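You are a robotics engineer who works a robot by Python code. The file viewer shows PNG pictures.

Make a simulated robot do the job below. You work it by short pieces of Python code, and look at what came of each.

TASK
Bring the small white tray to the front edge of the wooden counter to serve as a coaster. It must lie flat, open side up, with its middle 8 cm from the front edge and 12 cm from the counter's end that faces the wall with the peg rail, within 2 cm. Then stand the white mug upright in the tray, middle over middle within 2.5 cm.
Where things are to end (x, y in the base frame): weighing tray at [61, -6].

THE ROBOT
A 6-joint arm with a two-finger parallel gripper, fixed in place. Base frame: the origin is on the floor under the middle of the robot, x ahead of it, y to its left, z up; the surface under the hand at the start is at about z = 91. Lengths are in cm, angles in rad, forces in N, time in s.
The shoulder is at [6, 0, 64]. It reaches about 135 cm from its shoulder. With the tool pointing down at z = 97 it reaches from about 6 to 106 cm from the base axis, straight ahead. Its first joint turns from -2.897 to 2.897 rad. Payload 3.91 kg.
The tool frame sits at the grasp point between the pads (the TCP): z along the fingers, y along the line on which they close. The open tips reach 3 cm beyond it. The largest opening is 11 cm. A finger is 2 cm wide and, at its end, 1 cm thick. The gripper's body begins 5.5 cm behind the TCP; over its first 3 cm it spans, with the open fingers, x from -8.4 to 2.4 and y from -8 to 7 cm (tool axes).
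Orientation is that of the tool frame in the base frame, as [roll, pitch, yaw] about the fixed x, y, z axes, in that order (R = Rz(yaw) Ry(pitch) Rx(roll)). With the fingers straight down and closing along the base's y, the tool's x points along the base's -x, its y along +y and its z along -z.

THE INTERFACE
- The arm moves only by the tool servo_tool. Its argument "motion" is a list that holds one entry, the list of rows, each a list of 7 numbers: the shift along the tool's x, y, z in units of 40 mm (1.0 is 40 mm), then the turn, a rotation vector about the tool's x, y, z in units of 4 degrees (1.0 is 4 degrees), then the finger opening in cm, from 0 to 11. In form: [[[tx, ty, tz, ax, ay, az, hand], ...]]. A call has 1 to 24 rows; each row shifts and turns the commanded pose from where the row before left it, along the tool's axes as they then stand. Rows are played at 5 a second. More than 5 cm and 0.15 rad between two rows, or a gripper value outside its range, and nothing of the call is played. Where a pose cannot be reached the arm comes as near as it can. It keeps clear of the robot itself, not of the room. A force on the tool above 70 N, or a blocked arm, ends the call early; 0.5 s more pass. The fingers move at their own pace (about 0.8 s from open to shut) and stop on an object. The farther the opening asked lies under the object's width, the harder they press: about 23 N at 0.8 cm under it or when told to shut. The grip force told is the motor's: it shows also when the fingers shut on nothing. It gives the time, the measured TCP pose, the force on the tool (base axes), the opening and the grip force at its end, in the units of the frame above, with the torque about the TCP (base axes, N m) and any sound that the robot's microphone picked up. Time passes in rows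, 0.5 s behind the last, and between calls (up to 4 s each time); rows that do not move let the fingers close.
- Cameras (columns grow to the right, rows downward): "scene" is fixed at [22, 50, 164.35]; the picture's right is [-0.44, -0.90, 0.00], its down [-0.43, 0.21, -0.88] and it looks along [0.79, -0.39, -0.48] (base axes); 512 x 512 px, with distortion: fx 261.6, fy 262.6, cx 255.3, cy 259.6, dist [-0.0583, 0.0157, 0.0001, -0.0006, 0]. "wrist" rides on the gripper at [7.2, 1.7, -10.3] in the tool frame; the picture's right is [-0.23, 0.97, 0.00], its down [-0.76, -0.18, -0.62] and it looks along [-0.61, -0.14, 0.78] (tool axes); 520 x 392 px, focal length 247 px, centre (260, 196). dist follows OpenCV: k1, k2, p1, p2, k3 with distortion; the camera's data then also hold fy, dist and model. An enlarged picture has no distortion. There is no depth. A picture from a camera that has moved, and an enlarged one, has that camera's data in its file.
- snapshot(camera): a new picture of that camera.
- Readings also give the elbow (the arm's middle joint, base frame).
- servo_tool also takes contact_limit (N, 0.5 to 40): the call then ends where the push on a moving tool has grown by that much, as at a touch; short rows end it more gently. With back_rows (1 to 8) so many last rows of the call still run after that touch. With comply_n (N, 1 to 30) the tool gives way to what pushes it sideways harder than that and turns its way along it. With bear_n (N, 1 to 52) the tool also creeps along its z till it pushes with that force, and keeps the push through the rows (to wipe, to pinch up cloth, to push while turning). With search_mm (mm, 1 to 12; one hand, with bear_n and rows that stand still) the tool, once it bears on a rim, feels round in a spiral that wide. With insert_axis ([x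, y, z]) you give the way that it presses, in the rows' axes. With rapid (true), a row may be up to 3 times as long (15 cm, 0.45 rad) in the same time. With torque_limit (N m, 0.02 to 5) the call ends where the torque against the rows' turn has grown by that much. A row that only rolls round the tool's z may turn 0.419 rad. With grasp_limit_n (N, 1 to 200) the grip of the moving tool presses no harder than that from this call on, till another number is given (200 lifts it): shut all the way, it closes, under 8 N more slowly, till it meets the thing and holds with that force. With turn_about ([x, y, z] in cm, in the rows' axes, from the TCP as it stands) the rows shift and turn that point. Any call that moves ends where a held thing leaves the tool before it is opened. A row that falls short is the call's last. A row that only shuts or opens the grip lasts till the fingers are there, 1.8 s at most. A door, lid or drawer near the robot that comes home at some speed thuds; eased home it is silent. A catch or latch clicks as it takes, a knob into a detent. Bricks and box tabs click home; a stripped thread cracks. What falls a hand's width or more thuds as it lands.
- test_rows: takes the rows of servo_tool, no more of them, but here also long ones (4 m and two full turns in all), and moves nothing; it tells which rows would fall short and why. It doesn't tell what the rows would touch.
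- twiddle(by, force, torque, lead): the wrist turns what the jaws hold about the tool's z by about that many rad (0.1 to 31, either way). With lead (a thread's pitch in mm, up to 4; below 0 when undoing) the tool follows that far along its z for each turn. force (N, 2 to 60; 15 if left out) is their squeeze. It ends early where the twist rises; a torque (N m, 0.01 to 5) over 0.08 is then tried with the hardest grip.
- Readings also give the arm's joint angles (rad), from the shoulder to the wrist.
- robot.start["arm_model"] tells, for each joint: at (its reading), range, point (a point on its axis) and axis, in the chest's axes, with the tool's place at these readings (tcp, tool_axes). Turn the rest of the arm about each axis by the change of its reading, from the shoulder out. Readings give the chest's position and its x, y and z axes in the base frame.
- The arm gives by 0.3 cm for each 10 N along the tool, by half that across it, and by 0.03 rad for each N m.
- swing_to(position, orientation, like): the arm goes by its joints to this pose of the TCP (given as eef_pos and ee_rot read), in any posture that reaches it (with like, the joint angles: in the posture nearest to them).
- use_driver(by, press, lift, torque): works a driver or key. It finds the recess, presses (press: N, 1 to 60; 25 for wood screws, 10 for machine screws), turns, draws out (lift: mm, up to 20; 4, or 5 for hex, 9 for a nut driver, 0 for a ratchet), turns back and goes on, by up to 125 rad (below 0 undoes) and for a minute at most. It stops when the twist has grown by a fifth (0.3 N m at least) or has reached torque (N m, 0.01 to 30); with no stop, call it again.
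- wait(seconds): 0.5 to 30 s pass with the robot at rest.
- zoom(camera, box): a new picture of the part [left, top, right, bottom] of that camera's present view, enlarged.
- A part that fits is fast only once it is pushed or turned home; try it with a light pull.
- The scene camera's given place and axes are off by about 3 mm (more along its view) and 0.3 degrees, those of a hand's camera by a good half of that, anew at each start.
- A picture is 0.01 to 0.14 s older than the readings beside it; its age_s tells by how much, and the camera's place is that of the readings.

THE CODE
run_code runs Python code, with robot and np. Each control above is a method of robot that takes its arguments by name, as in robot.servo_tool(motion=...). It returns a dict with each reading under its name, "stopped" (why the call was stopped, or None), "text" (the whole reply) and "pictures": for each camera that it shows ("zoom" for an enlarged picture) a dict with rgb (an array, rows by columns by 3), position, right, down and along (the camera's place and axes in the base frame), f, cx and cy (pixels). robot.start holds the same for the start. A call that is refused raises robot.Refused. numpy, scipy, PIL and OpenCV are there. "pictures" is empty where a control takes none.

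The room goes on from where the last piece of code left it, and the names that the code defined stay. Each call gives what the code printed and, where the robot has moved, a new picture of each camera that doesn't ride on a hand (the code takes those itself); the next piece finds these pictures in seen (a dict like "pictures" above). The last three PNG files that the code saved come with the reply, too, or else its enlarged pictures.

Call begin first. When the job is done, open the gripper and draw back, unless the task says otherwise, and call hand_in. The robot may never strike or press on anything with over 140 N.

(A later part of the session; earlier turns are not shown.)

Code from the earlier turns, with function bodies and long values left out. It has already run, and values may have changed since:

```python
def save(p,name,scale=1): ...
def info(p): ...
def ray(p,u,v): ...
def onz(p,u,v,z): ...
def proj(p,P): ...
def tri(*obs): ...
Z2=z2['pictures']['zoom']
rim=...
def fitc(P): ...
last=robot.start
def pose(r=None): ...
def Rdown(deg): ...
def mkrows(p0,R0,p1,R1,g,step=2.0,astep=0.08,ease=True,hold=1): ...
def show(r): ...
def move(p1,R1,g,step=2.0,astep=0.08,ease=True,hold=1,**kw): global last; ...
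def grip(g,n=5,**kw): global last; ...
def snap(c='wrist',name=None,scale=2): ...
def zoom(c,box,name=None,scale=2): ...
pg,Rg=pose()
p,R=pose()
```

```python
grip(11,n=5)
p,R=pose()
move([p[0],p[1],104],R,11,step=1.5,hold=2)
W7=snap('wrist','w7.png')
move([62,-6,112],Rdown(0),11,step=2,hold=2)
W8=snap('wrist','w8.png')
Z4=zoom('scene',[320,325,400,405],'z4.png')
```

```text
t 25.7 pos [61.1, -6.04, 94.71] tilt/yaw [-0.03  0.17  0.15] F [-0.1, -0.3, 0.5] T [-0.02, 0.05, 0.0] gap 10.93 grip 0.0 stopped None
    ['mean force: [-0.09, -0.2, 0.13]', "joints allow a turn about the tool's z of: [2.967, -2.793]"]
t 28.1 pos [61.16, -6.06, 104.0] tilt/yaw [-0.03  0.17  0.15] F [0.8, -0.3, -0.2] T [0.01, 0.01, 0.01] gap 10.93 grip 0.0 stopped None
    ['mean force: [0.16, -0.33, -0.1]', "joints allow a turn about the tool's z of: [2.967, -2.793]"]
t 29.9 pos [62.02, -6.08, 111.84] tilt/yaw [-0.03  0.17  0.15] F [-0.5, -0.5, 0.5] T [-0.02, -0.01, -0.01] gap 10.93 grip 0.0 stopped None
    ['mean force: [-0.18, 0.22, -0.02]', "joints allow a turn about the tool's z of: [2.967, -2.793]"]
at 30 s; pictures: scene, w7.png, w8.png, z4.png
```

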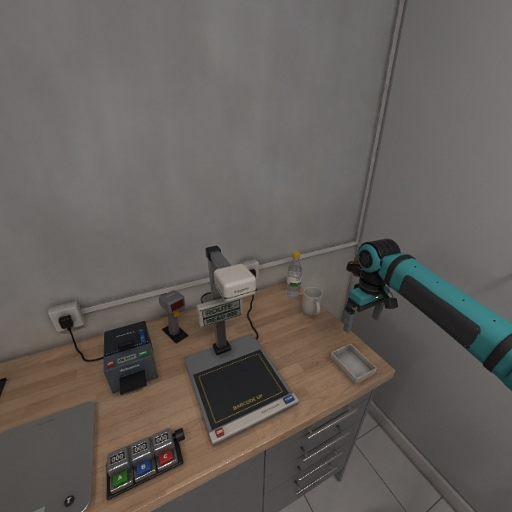

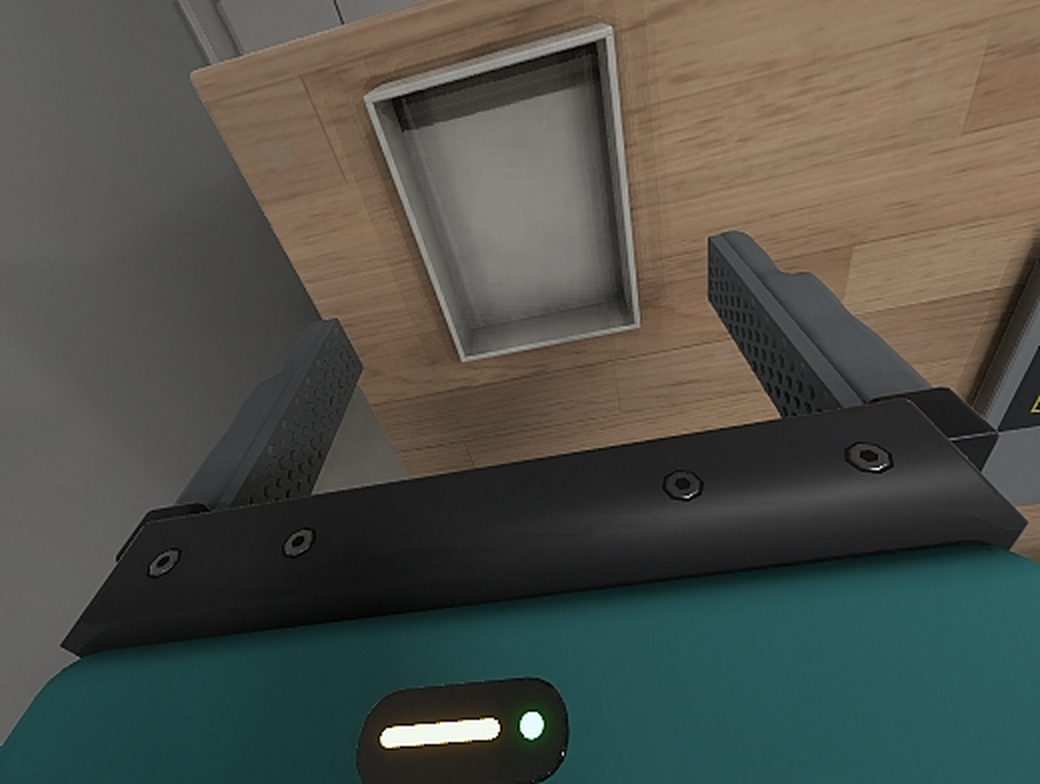

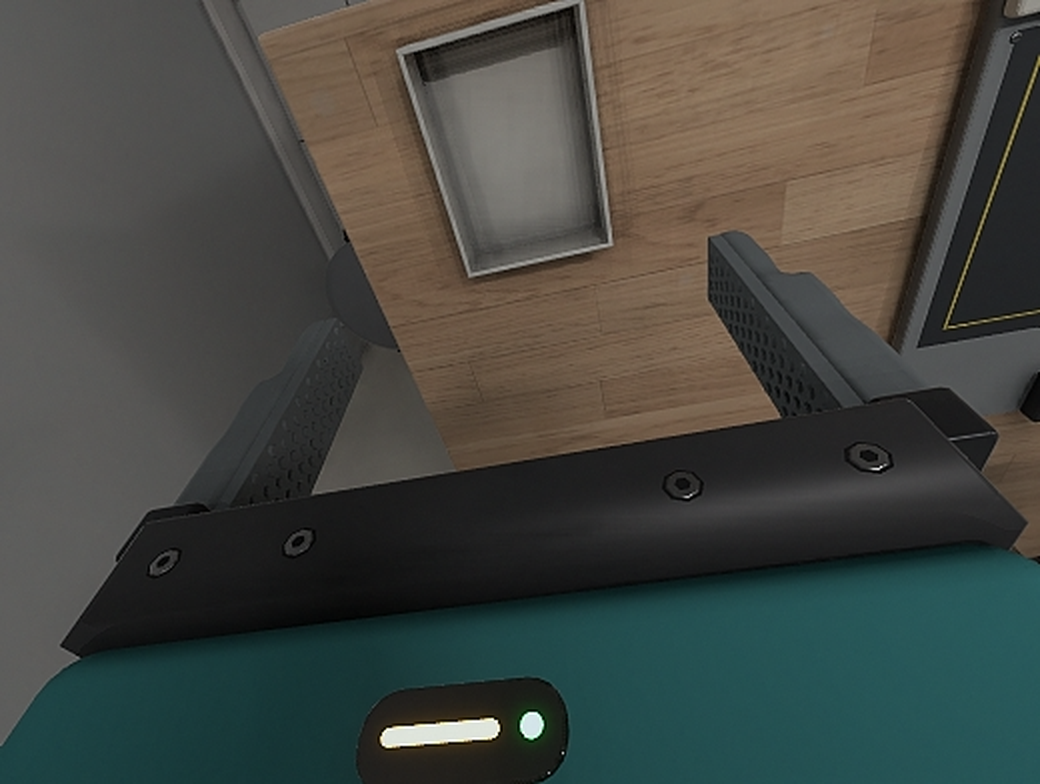

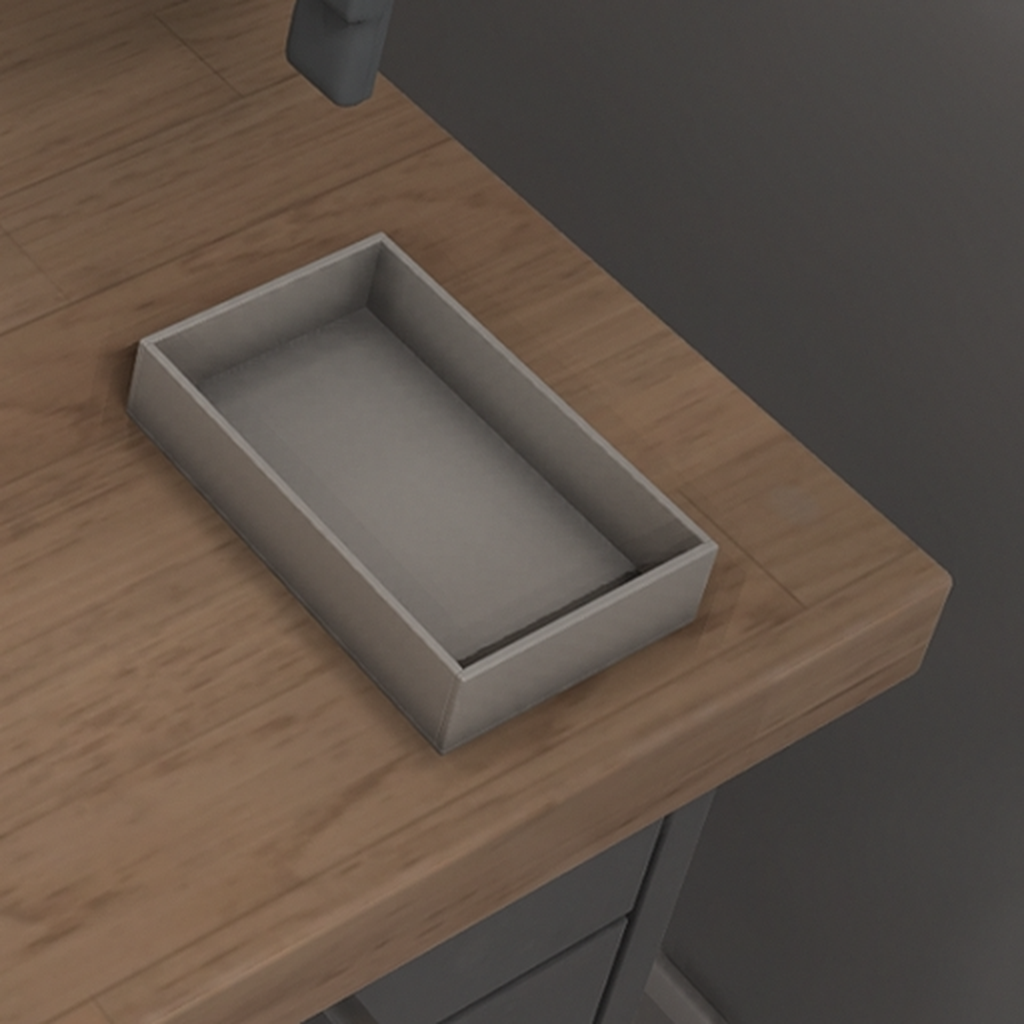

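```python
T7=[(640,328),(461,362),(364,97),(613,25)]
T4=[(140,341),(382,232),(719,546),(461,677)]
Ps=[]
for (a,b),(c,d) in zip(T7,T4):
    P,res=tri((W7,a/2,b/2),(Z4,c/2,d/2));print(P,res,onz(W7,a/2,b/2,93.9));Ps.append(onz(W7,a/2,b/2,93.9))
print(np.mean(Ps,0),'corner',onz(W7,190/2,73/2,90.9))
move([78,-10.5,112],Rdown(0),11,step=2.5,hold=2)
W9=snap('wrist','w9.png')
Z5=zoom('scene',[270,200,400,330],'z5.png')
Wz9=zoom('wrist',[190,90,340,240],'wz9.png')
```

```text
[67.15 -1.46 93.75] [0.06, 0.06] [67.12 -1.47 93.9 ]
[ 67.05 -10.39  93.88] [0.03, 0.03] [ 67.08 -10.39  93.9 ]
[ 55.18 -10.47  93.66] [0.12, 0.12] [ 55.26 -10.33  93.9 ]
[55.17 -1.43 93.8 ] [0.04, 0.04] [55.2  -1.43 93.9 ]
[61.16 -5.9  93.9 ] corner [ 53.12 -17.64  90.9 ]
t 32.3 pos [77.93, -10.55, 112.21] tilt/yaw [0.03 0.17 0.15] F [-0.5, 0.1, -0.2] T [-0.01, 0.03, 0.01] gap 10.93 grip 0.1 stopped None
    ['mean force: [0.13, 0.52, 0.27]', "joints allow a turn about the tool's z of: [3.142, -2.793]"]
at 32 s; pictures: scene, w9.png, z5.png, wz9.png
```

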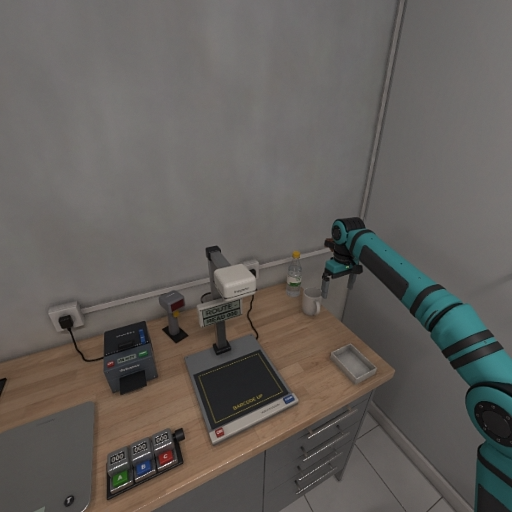

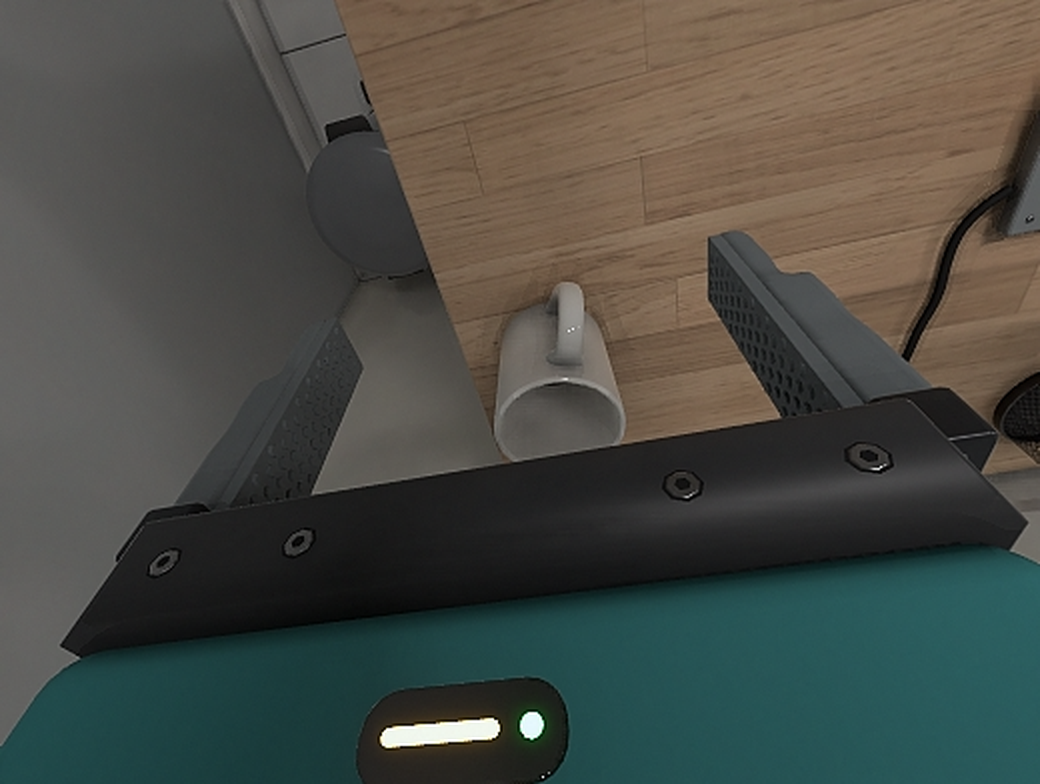

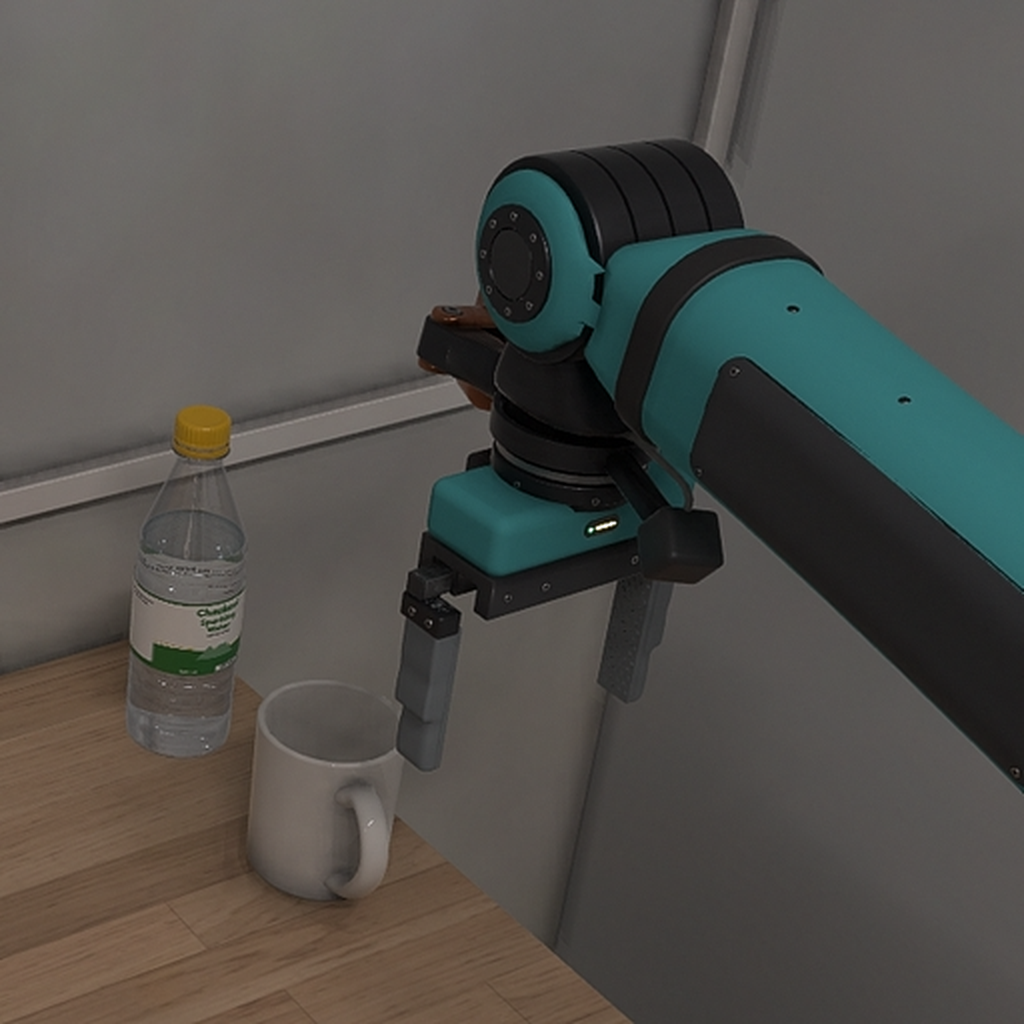

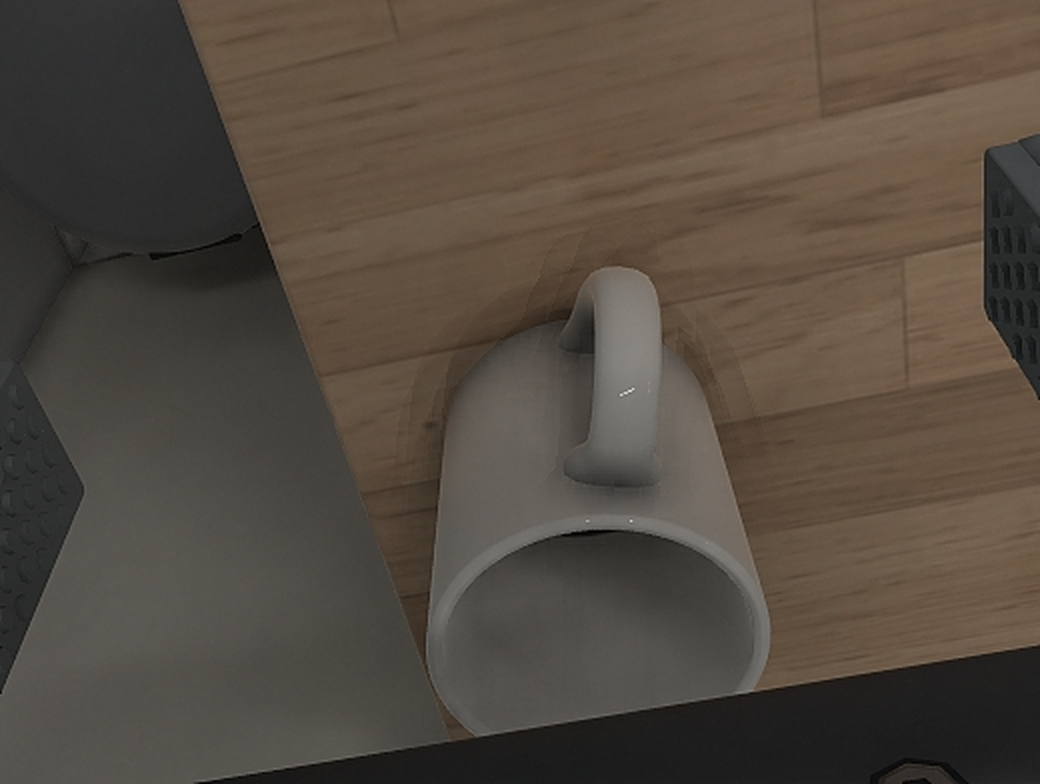

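```python
rimw=[(427,650),(436,604),(470,563),(530,529),(600,514),(670,523),(730,558),(762,600),(770,640),(760,680),(445,700),(470,728)]
for zz in (100,100.3,100.6,101):
    print(zz,fitc(np.array([onz(Wz9,u/2,v/2,zz) for u,v in rimw])),fitc(np.array([onz(Z2,u/2,v/2,zz) for u,v in rim])))
print('handle highlight',tri((Wz9,628/2,392/2),(Z2,645/2,686/2)))
print('handle top root',tri((Wz9,612/2,468/2),(Z2,608/2,622/2)))
# bottle
print('bottle base',fitc(np.array([onz(Z2,u/2,v/2,91.3) for u,v in [(108,478),(135,515),(180,535),(230,541),(285,533),(322,505)]])))
o,d=ray(Z5,203/2,415/2)
for x in (103,104,105,106,107): print(o+d*(x-o[0])/d[0])
p,R=pose()
for uv in [(418,352),(432,312),(490,410),(462,385)]:
    o,d=ray(Z5,uv[0]/2,uv[1]/2)
    print(uv,[R.inv().apply(o+d*(y-o[1])/d[1]-p) for y in (-6.5,-8.5,-10.5,-12.5)])
```

```text
100 (array([ 91.52, -11.21]), np.float64(4.022357116105103), np.float64(0.025907176194085377)) (array([ 91.74, -11.45]), np.float64(4.088870654204354), np.float64(0.032908575439414924))
100.3 (array([ 91.24, -11.18]), np.float64(3.968630173324119), np.float64(0.02556113198846559)) (array([ 91.41, -11.16]), np.float64(4.069808320151836), np.float64(0.03275515550728863))
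100.6 (array([ 90.96, -11.15]), np.float64(3.914903230544377), np.float64(0.025215087782845504)) (array([ 91.09, -10.87]), np.float64(4.050745986099101), np.float64(0.0326017355751661))
101 (array([ 90.59, -11.11]), np.float64(3.8432673068388032), np.float64(0.024753695508684836)) (array([ 90.66, -10.49]), np.float64(4.025329540697517), np.float64(0.03239717566567002))
handle highlight (array([85.57, -9.43, 98.3 ]), [0.11, 0.11])
handle top root (array([ 87.6 , -10.05,  98.41]), [0.07, 0.07])
bottle base (array([105.01, -10.83]), np.float64(3.0859374751163378), np.float64(0.019899878634395674))
[103.    -9.41 114.09]
[104.   -10.14 113.47]
[105.   -10.88 112.85]
[106.   -11.61 112.23]
[107.   -12.34 111.6 ]
(418, 352) [array([ -5.7 ,   4.04, -14.47]), array([ -7.88,   2.04, -13.14]), array([-10.06,   0.03, -11.81]), array([-12.24,  -1.98, -10.49])]
(432, 312) [array([ -5.17,   4.05, -16.59]), array([ -7.34,   2.04, -15.34]), array([ -9.5 ,   0.03, -14.09]), array([-11.66,  -1.97, -12.84])]
(490, 410) [array([ -0.89,   4.06, -13.77]), array([ -2.9 ,   2.05, -12.42]), array([ -4.91,   0.04, -11.07]), array([-6.92, -1.96, -9.72])]
(462, 385) [array([ -2.74,   4.05, -14.14]), array([ -4.81,   2.05, -12.8 ]), array([ -6.89,   0.04, -11.47]), array([ -8.97,  -1.97, -10.13])]
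at 32 s; pictures: none, as the robot has not moved
```

```python
move([76,-10.5,113],Rdown(42),11,hold=2)
Z6=zoom('scene',[300,205,400,305],'z6.png')
p6,R6=pose()
```

```text
t 35.2 pos [76.03, -10.28, 113.02] tilt/yaw [-0.15 -0.17 41.69] F [-0.5, -0.6, -0.1] T [0.0, 0.02, 0.0] gap 10.93 grip 0.1 stopped None
    ['mean force: [-0.02, 0.19, 0.19]', "joints allow a turn about the tool's z of: [3.84, -2.094]"]
at 35 s; pictures: scene, z6.png
```

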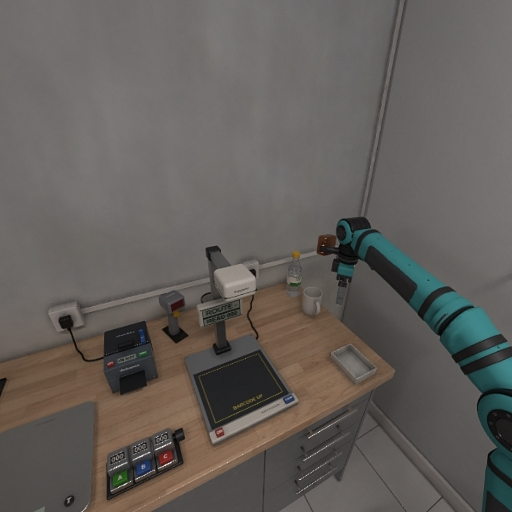

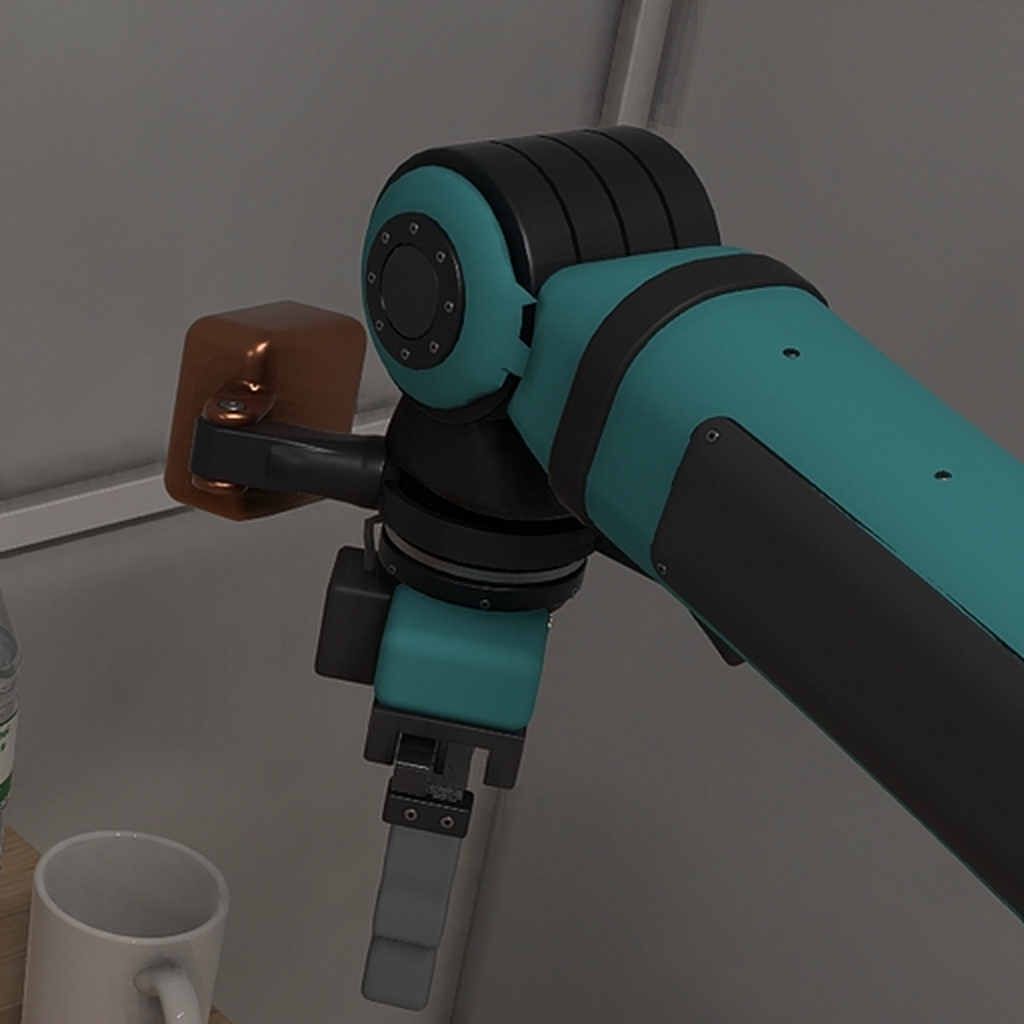

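```python
def intool(pic,p,R):
    q=dict(pic);q['position']=R.inv().apply(pic['position']-p)
    for k in('right','down','along'):q[k]=R.inv().apply(pic[k])
    return q
p5=np.array([77.93,-10.55,112.21]);R5=Rdown(0.15)
A=intool(Z5,p5,R5);B=intool(Z6,p6,R6)
print('screw',tri((A,452/2,311/2),(B,233/2,405/2)))
print('end',tri((A,418/2,352/2),(B,192/2,470/2)))
for uv in [(166,485),(240,520),(190,322),(290,302),(362,325),(316,675),(340,550)]:
    o,d=ray(B,uv[0]/2,uv[1]/2)
    print(uv,[o+d*(y-o[1])/d[1] for y in (2,0,-3,-6)])
move([76,-10.5,113],Rdown(95),11,hold=2)
Z7=zoom('scene',[300,205,400,305],'z7.png')
p7,R7=pose()
```

```text
screw (array([ -8.31,  -0.03, -14.61]), [0.02, 0.02])
end (array([ -9.25,   0.78, -12.36]), [0.06, 0.06])
(166, 485) [array([ -9.89,   2.  , -12.32]), array([-10.14,   0.  , -11.32]), array([-10.52,  -3.  ,  -9.83]), array([-10.9 ,  -6.  ,  -8.33])]
(240, 520) [array([ -7.37,   2.  , -11.51]), array([ -7.56,   0.  , -10.49]), array([-7.84, -3.  , -8.97]), array([-8.13, -6.  , -7.44])]
(190, 322) [array([ -9.8,   2. , -18.2]), array([-10.05,   0.  , -17.35]), array([-10.42,  -3.  , -16.08]), array([-10.8 ,  -6.  , -14.81])]
(290, 302) [array([ -6.81,   2.  , -19.37]), array([ -6.99,   0.  , -18.55]), array([ -7.25,  -3.  , -17.33]), array([ -7.51,  -6.  , -16.1 ])]
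(362, 325) [array([ -4.55,   2.  , -18.96]), array([ -4.67,   0.  , -18.13]), array([ -4.85,  -3.  , -16.89]), array([ -5.02,  -6.  , -15.65])]
(316, 675) [array([-4.19,  2.  , -6.27]), array([-4.3 ,  0.  , -5.12]), array([-4.46, -3.  , -3.4 ]), array([-4.63, -6.  , -1.67])]
(340, 550) [array([ -4.09,   2.  , -11.06]), array([ -4.2 ,   0.  , -10.03]), array([-4.36, -3.  , -8.49]), array([-4.52, -6.  , -6.95])]
t 38.5 pos [76.01, -10.76, 112.99] tilt/yaw [-0.09 -0.23 94.97] F [0.2, 0.2, -0.5] T [0.02, 0.0, -0.02] gap 10.93 grip 0.0 stopped None
    ['mean force: [-0.09, 0.57, 0.32]', "joints allow a turn about the tool's z of: [4.712, -1.047]"]
at 39 s; pictures: scene, z7.png
```

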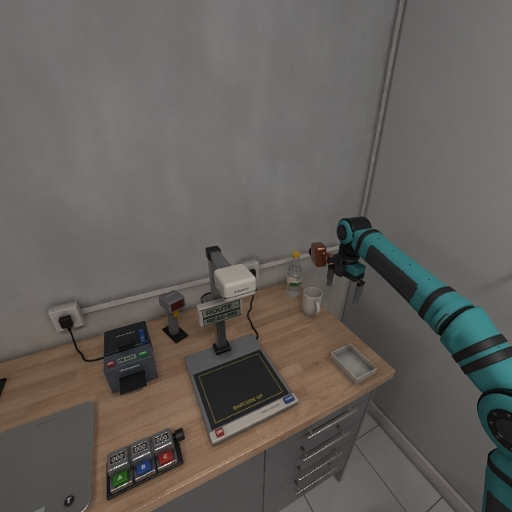

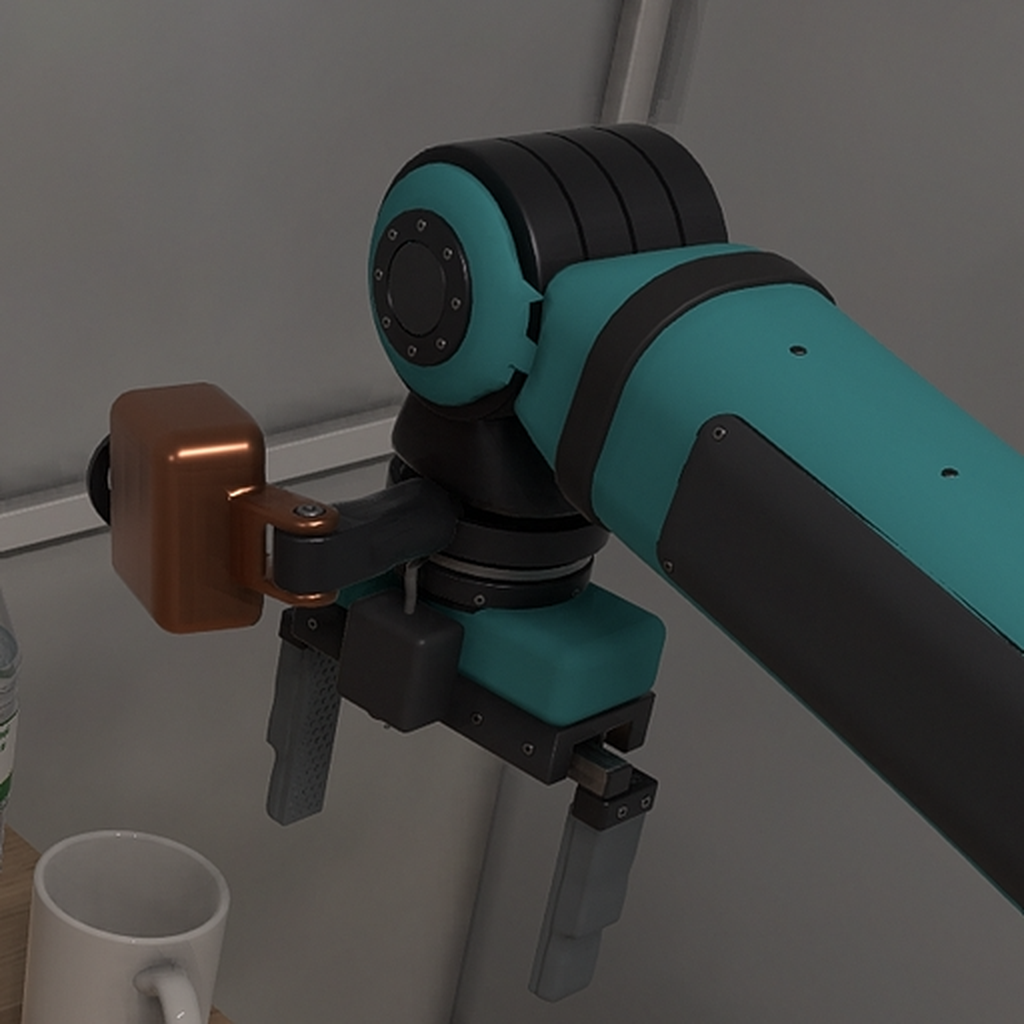

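```python
move([78,-10.5,112],Rdown(-17),11,astep=0.11,hold=1)
move([86.5,-9.7,109],Rdown(-17),11,hold=2)
W10=snap('wrist','w10.png')
Wz10=zoom('wrist',[190,60,360,230],'wz10.png')
```

```text
t 43.7 pos [77.94, -10.3, 111.91] tilt/yaw [ -0.09   0.17 -16.88] F [-1.2, 0.1, -0.3] T [-0.02, 0.02, 0.0] gap 10.93 grip 0.0 stopped None
    ["joints allow a turn about the tool's z of: [2.793, -3.142]"]
t 45.6 pos [86.44, -9.72, 109.09] tilt/yaw [ -0.15  -0.34 -16.82] F [0.0, -0.6, -0.6] T [0.02, 0.01, 0.0] gap 10.93 grip 0.1 stopped None
    ['mean force: [-0.06, 0.33, 0.11]', "joints allow a turn about the tool's z of: [2.793, -3.142]"]
at 46 s; pictures: scene, w10.png, wz10.png
```

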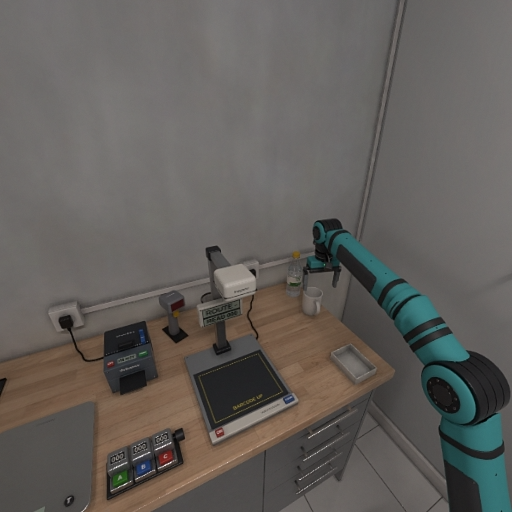

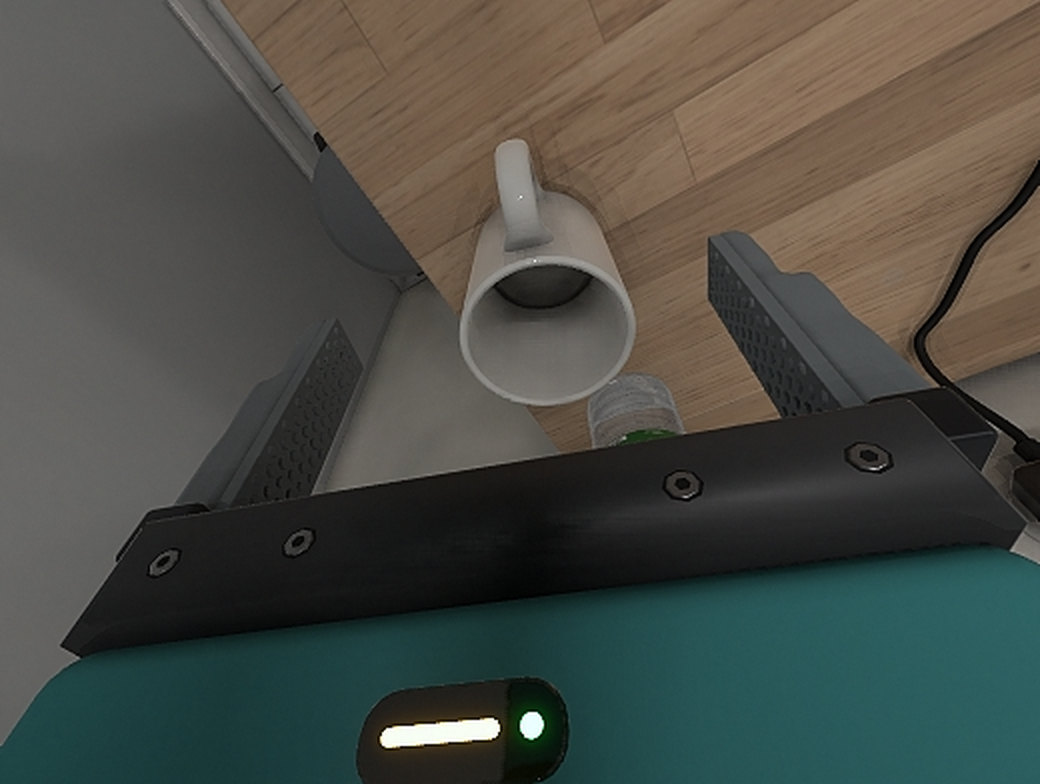

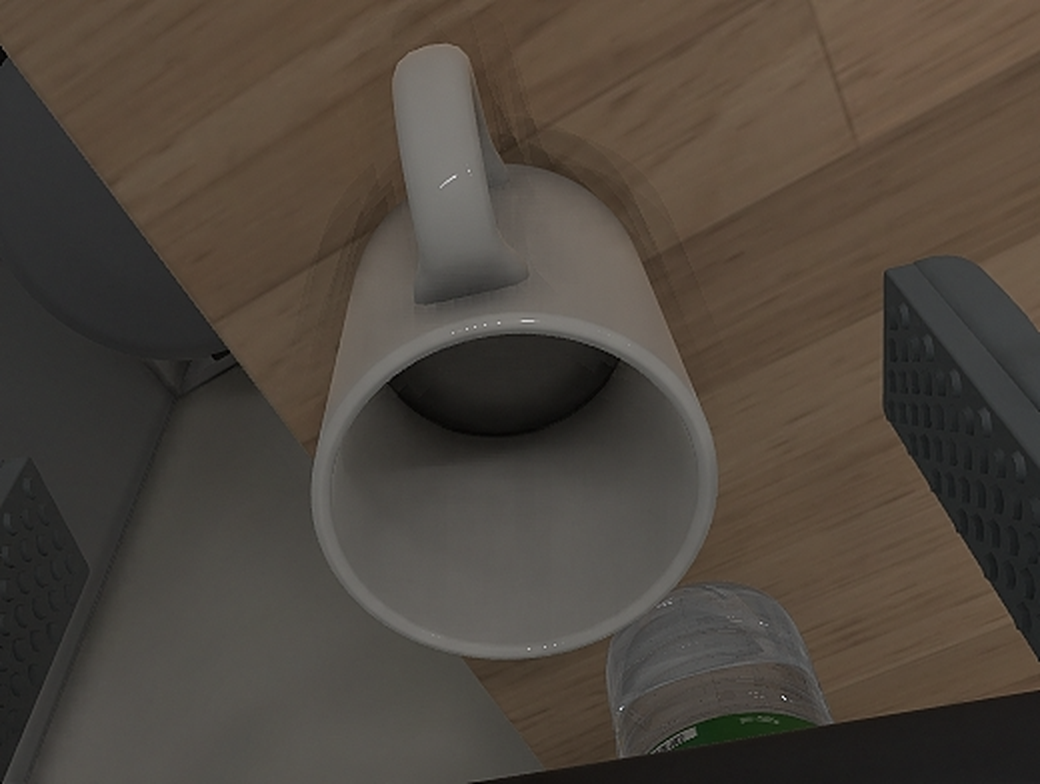

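```python
rim10=[(311,500),(322,430),(365,368),(440,323),(520,312),(600,326),(670,374),(710,440),(718,490),(700,555),(650,615),(580,650),(510,659),(430,646),(360,603),(322,550)]
for zz in (99.9,100.1,100.3,100.5):
    print(zz,fitc(np.array([onz(Wz10,u/2,v/2,zz) for u,v in rim10])),fitc(np.array([onz(Wz9,u/2,v/2,zz) for u,v in rimw])))
print(tri((Wz10,455/2,180/2),(Wz9,628/2,392/2),(Z2,645/2,686/2)))
move([91.3,-11.2,106],Rdown(-17),11,step=1.5,hold=2,contact_limit=5)
W11=snap('wrist','w11.png')
Wz11=zoom('wrist',[170,20,370,220],'wz11.png')
Z8=zoom('scene',[270,220,370,320],'z8.png')
```

```text
99.9 (array([ 91.48, -11.19]), np.float64(4.09229598206529), np.float64(0.03642982487895389)) (array([ 91.61, -11.22]), np.float64(4.040266097030944), np.float64(0.026022524262625368))
100.1 (array([ 91.36, -11.14]), np.float64(4.050107363693483), np.float64(0.036054259674014905)) (array([ 91.43, -11.2 ]), np.float64(4.004448135178287), np.float64(0.02579182812554509))
100.3 (array([ 91.24, -11.09]), np.float64(4.007918745320521), np.float64(0.035678694469077996)) (array([ 91.24, -11.18]), np.float64(3.968630173324119), np.float64(0.02556113198846559))
100.5 (array([ 91.12, -11.03]), np.float64(3.9657301269493566), np.float64(0.0353031292641397)) (array([ 91.06, -11.16]), np.float64(3.9328122114728554), np.float64(0.025330435851386883))
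(array([85.69, -9.4 , 98.22]), [0.16, 0.05, 0.2])
t 48.6 pos [91.4, -11.3, 106.03] tilt/yaw [  0.03   0.29 -17.45] F [0.8, -1.0, -0.4] T [0.0, -0.02, -0.01] gap 10.93 grip 0.0 stopped None
    ['mean force: [0.05, -0.16, 0.04]', "joints allow a turn about the tool's z of: [2.793, -3.142]"]
at 49 s; pictures: scene, w11.png, wz11.png, z8.png
```

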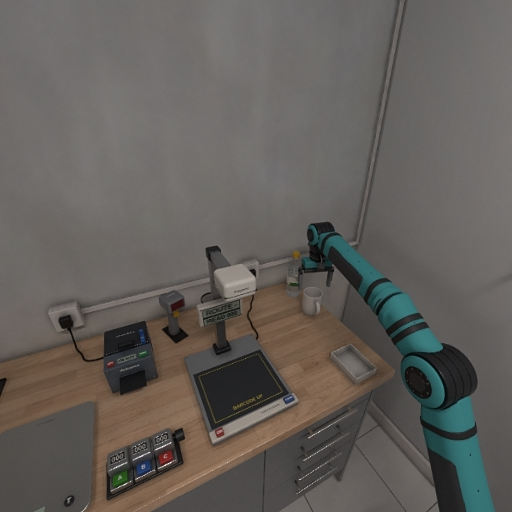

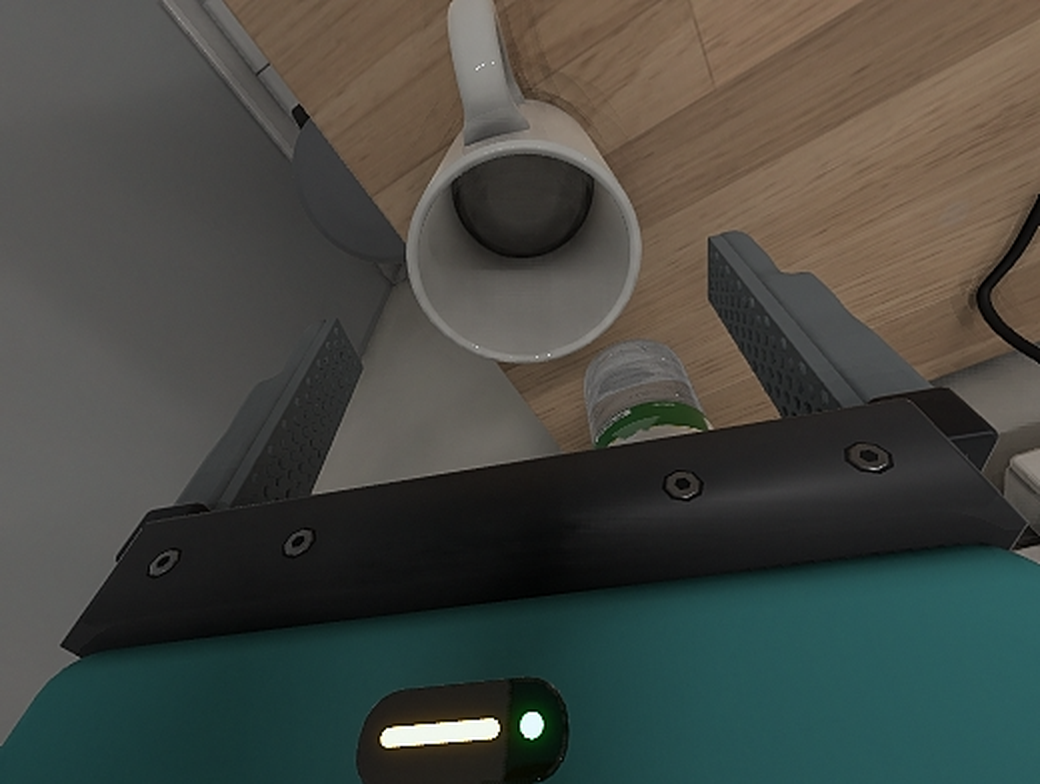

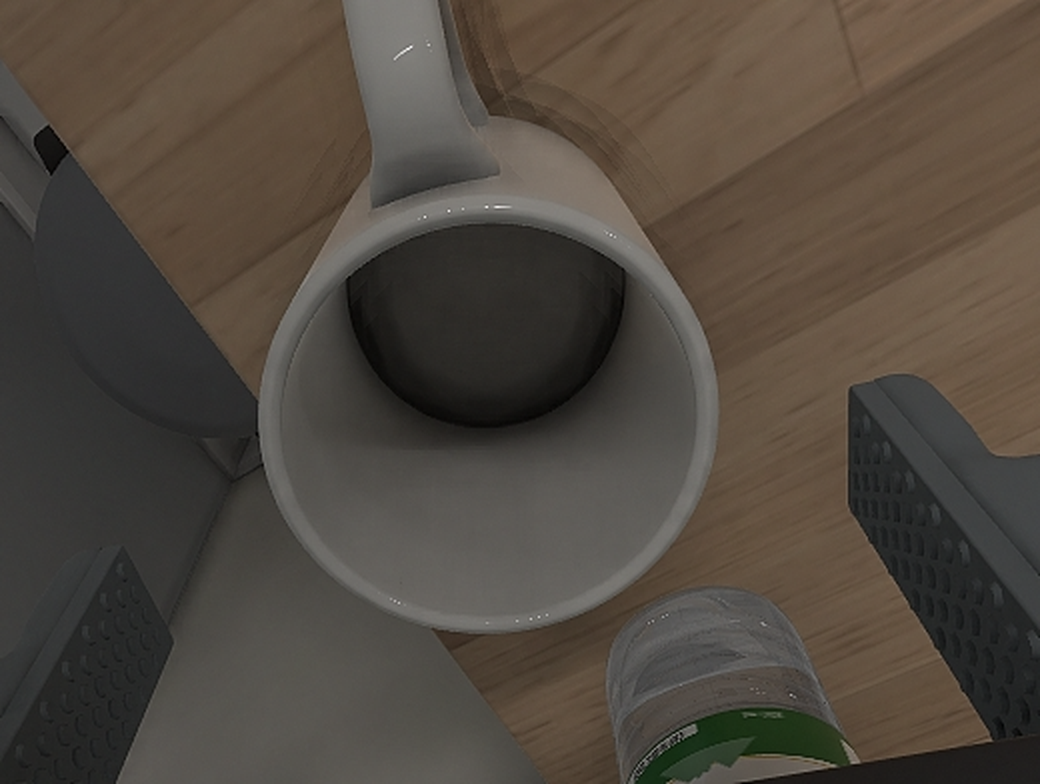

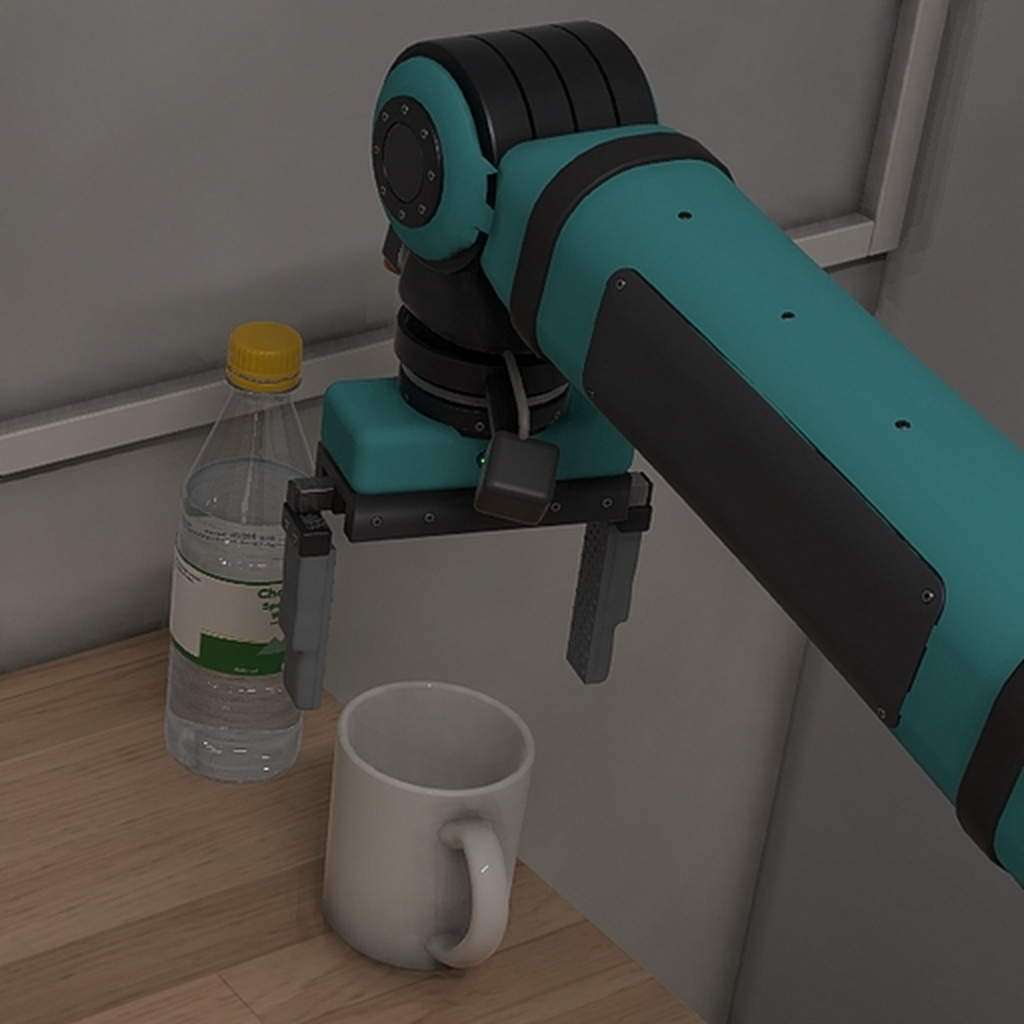

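```python
rim11=[(258,410),(275,325),(325,255),(400,208),(490,193),(580,211),(655,262),(705,335),(719,410),(700,500),(645,575),(570,620),(490,633),(400,615),(325,565),(275,490)]
for zz in (100.1,100.3): print(fitc(np.array([onz(Wz11,u/2,v/2,zz) for u,v in rim11])))
p,R=pose()
move([p[0]-0.05,p[1]+0.05,98.3],R,11,step=0.8,hold=2,contact_limit=4)
W12=snap('wrist','w12.png')
Z9=zoom('scene',[270,230,370,330],'z9.png')
```

```text
(array([ 91.43, -11.12]), np.float64(4.054296592982062), np.float64(0.02799973939281295))
(array([ 91.35, -11.08]), np.float64(4.0042126325999865), np.float64(0.027653850085921743))
t 52.5 pos [91.34, -11.32, 98.24] tilt/yaw [  0.03   0.29 -17.45] F [0.6, -0.4, 0.5] T [0.0, 0.02, -0.01] gap 10.93 grip 0.0 stopped None
    ['mean force: [0.34, 0.06, -0.09]', "joints allow a turn about the tool's z of: [2.793, -3.142]"]
at 53 s; pictures: scene, w12.png, z9.png
```

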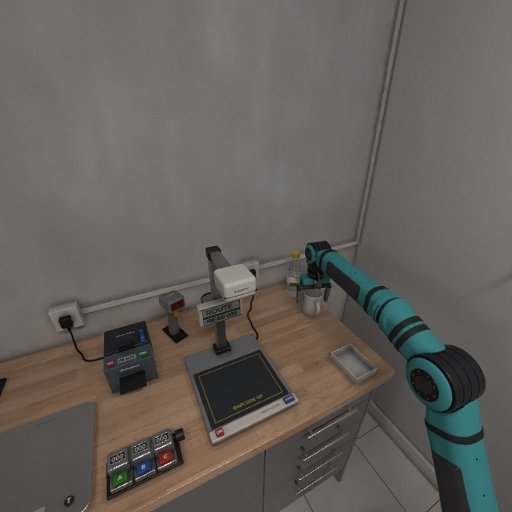

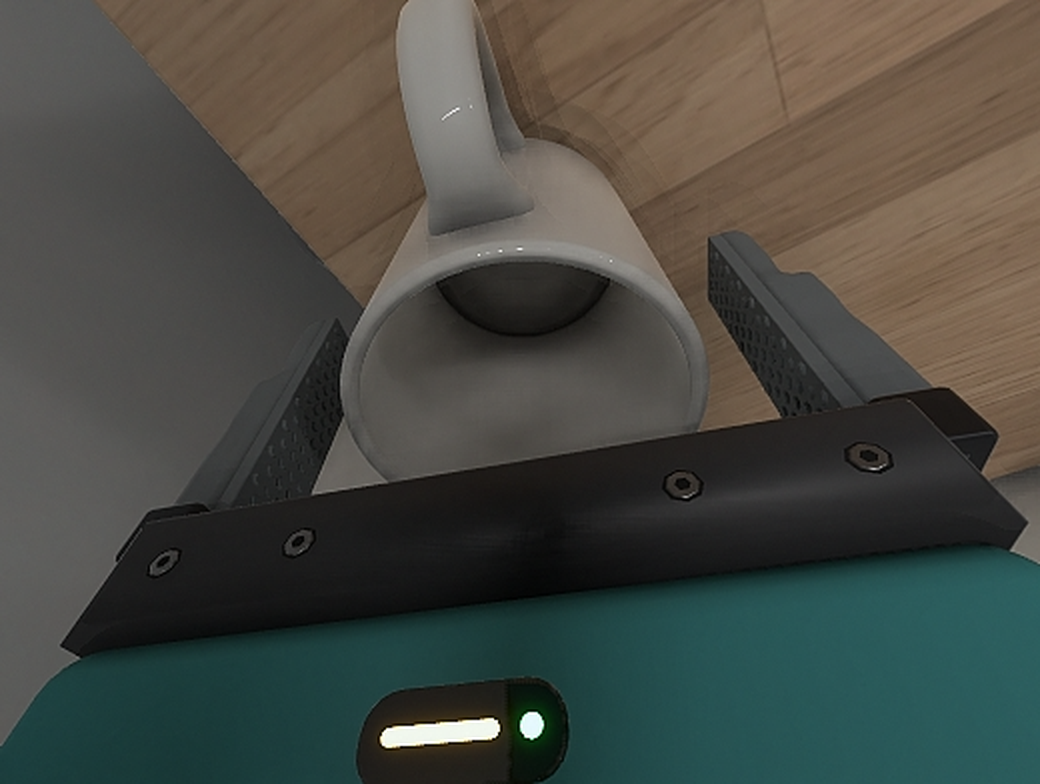

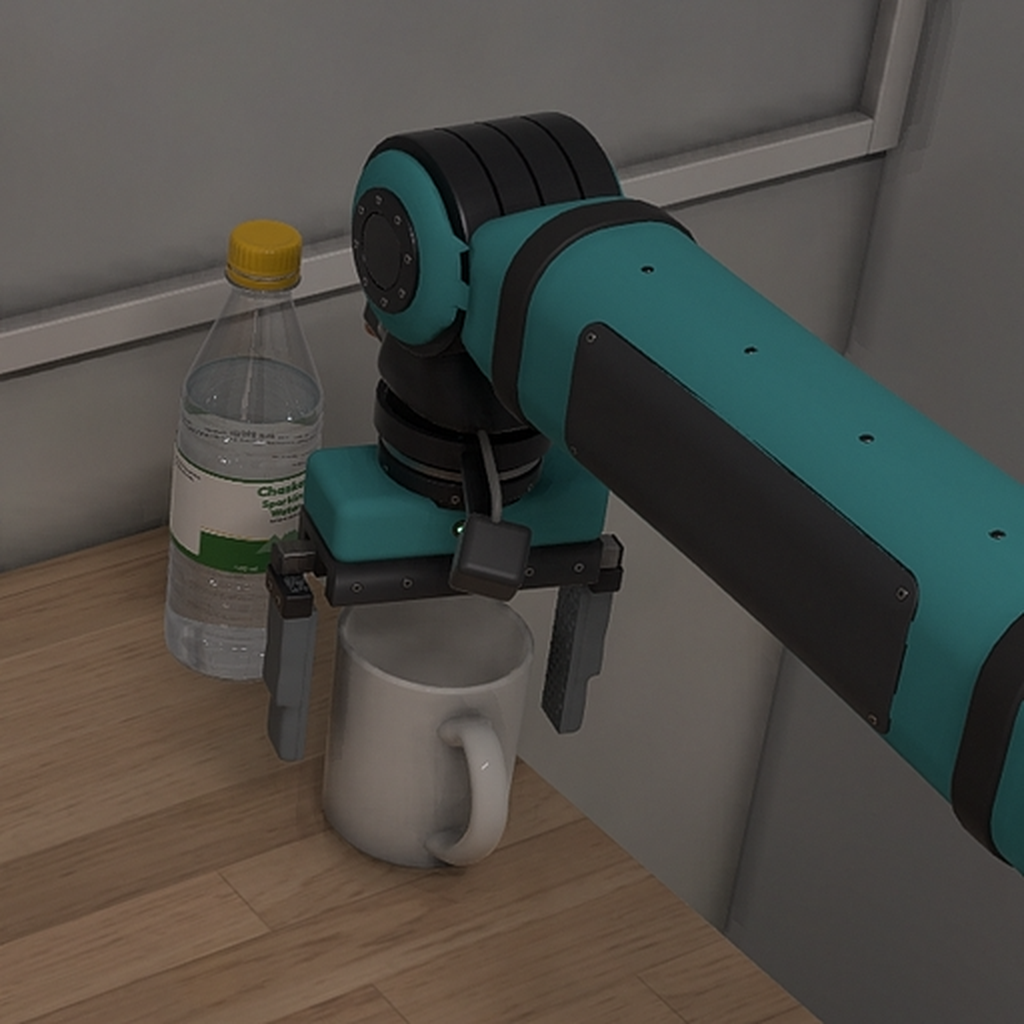

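```python
grip(0,n=8,grasp_limit_n=20)
pm,Rm=pose()
W13=snap('wrist','w13.png')
if 7.5<last['finger_gap']<8.5:
    move(pm+[0,0,3],Rm,0,step=0.7,hold=4)
    W14=snap('wrist','w14.png')
```

```text
t 55.3 pos [91.34, -11.32, 98.23] tilt/yaw [  0.03   0.23 -17.45] F [-0.2, -0.1, 0.3] T [-0.02, -0.03, -0.02] gap 7.76 grip 17.7 stopped None
    ['mean force: [-0.25, 0.26, 0.06]', "joints allow a turn about the tool's z of: [2.793, -3.142]"]
t 57.6 pos [91.46, -11.25, 101.31] tilt/yaw [  0.03   0.29 -17.45] F [-0.1, 0.4, -2.6] T [0.03, -0.01, 0.0] gap 7.76 grip 18.6 stopped None
    ['mean force: [-0.16, 0.19, -3.03]', "joints allow a turn about the tool's z of: [2.793, -3.142]"]
at 58 s; pictures: scene, w13.png, w14.png
```

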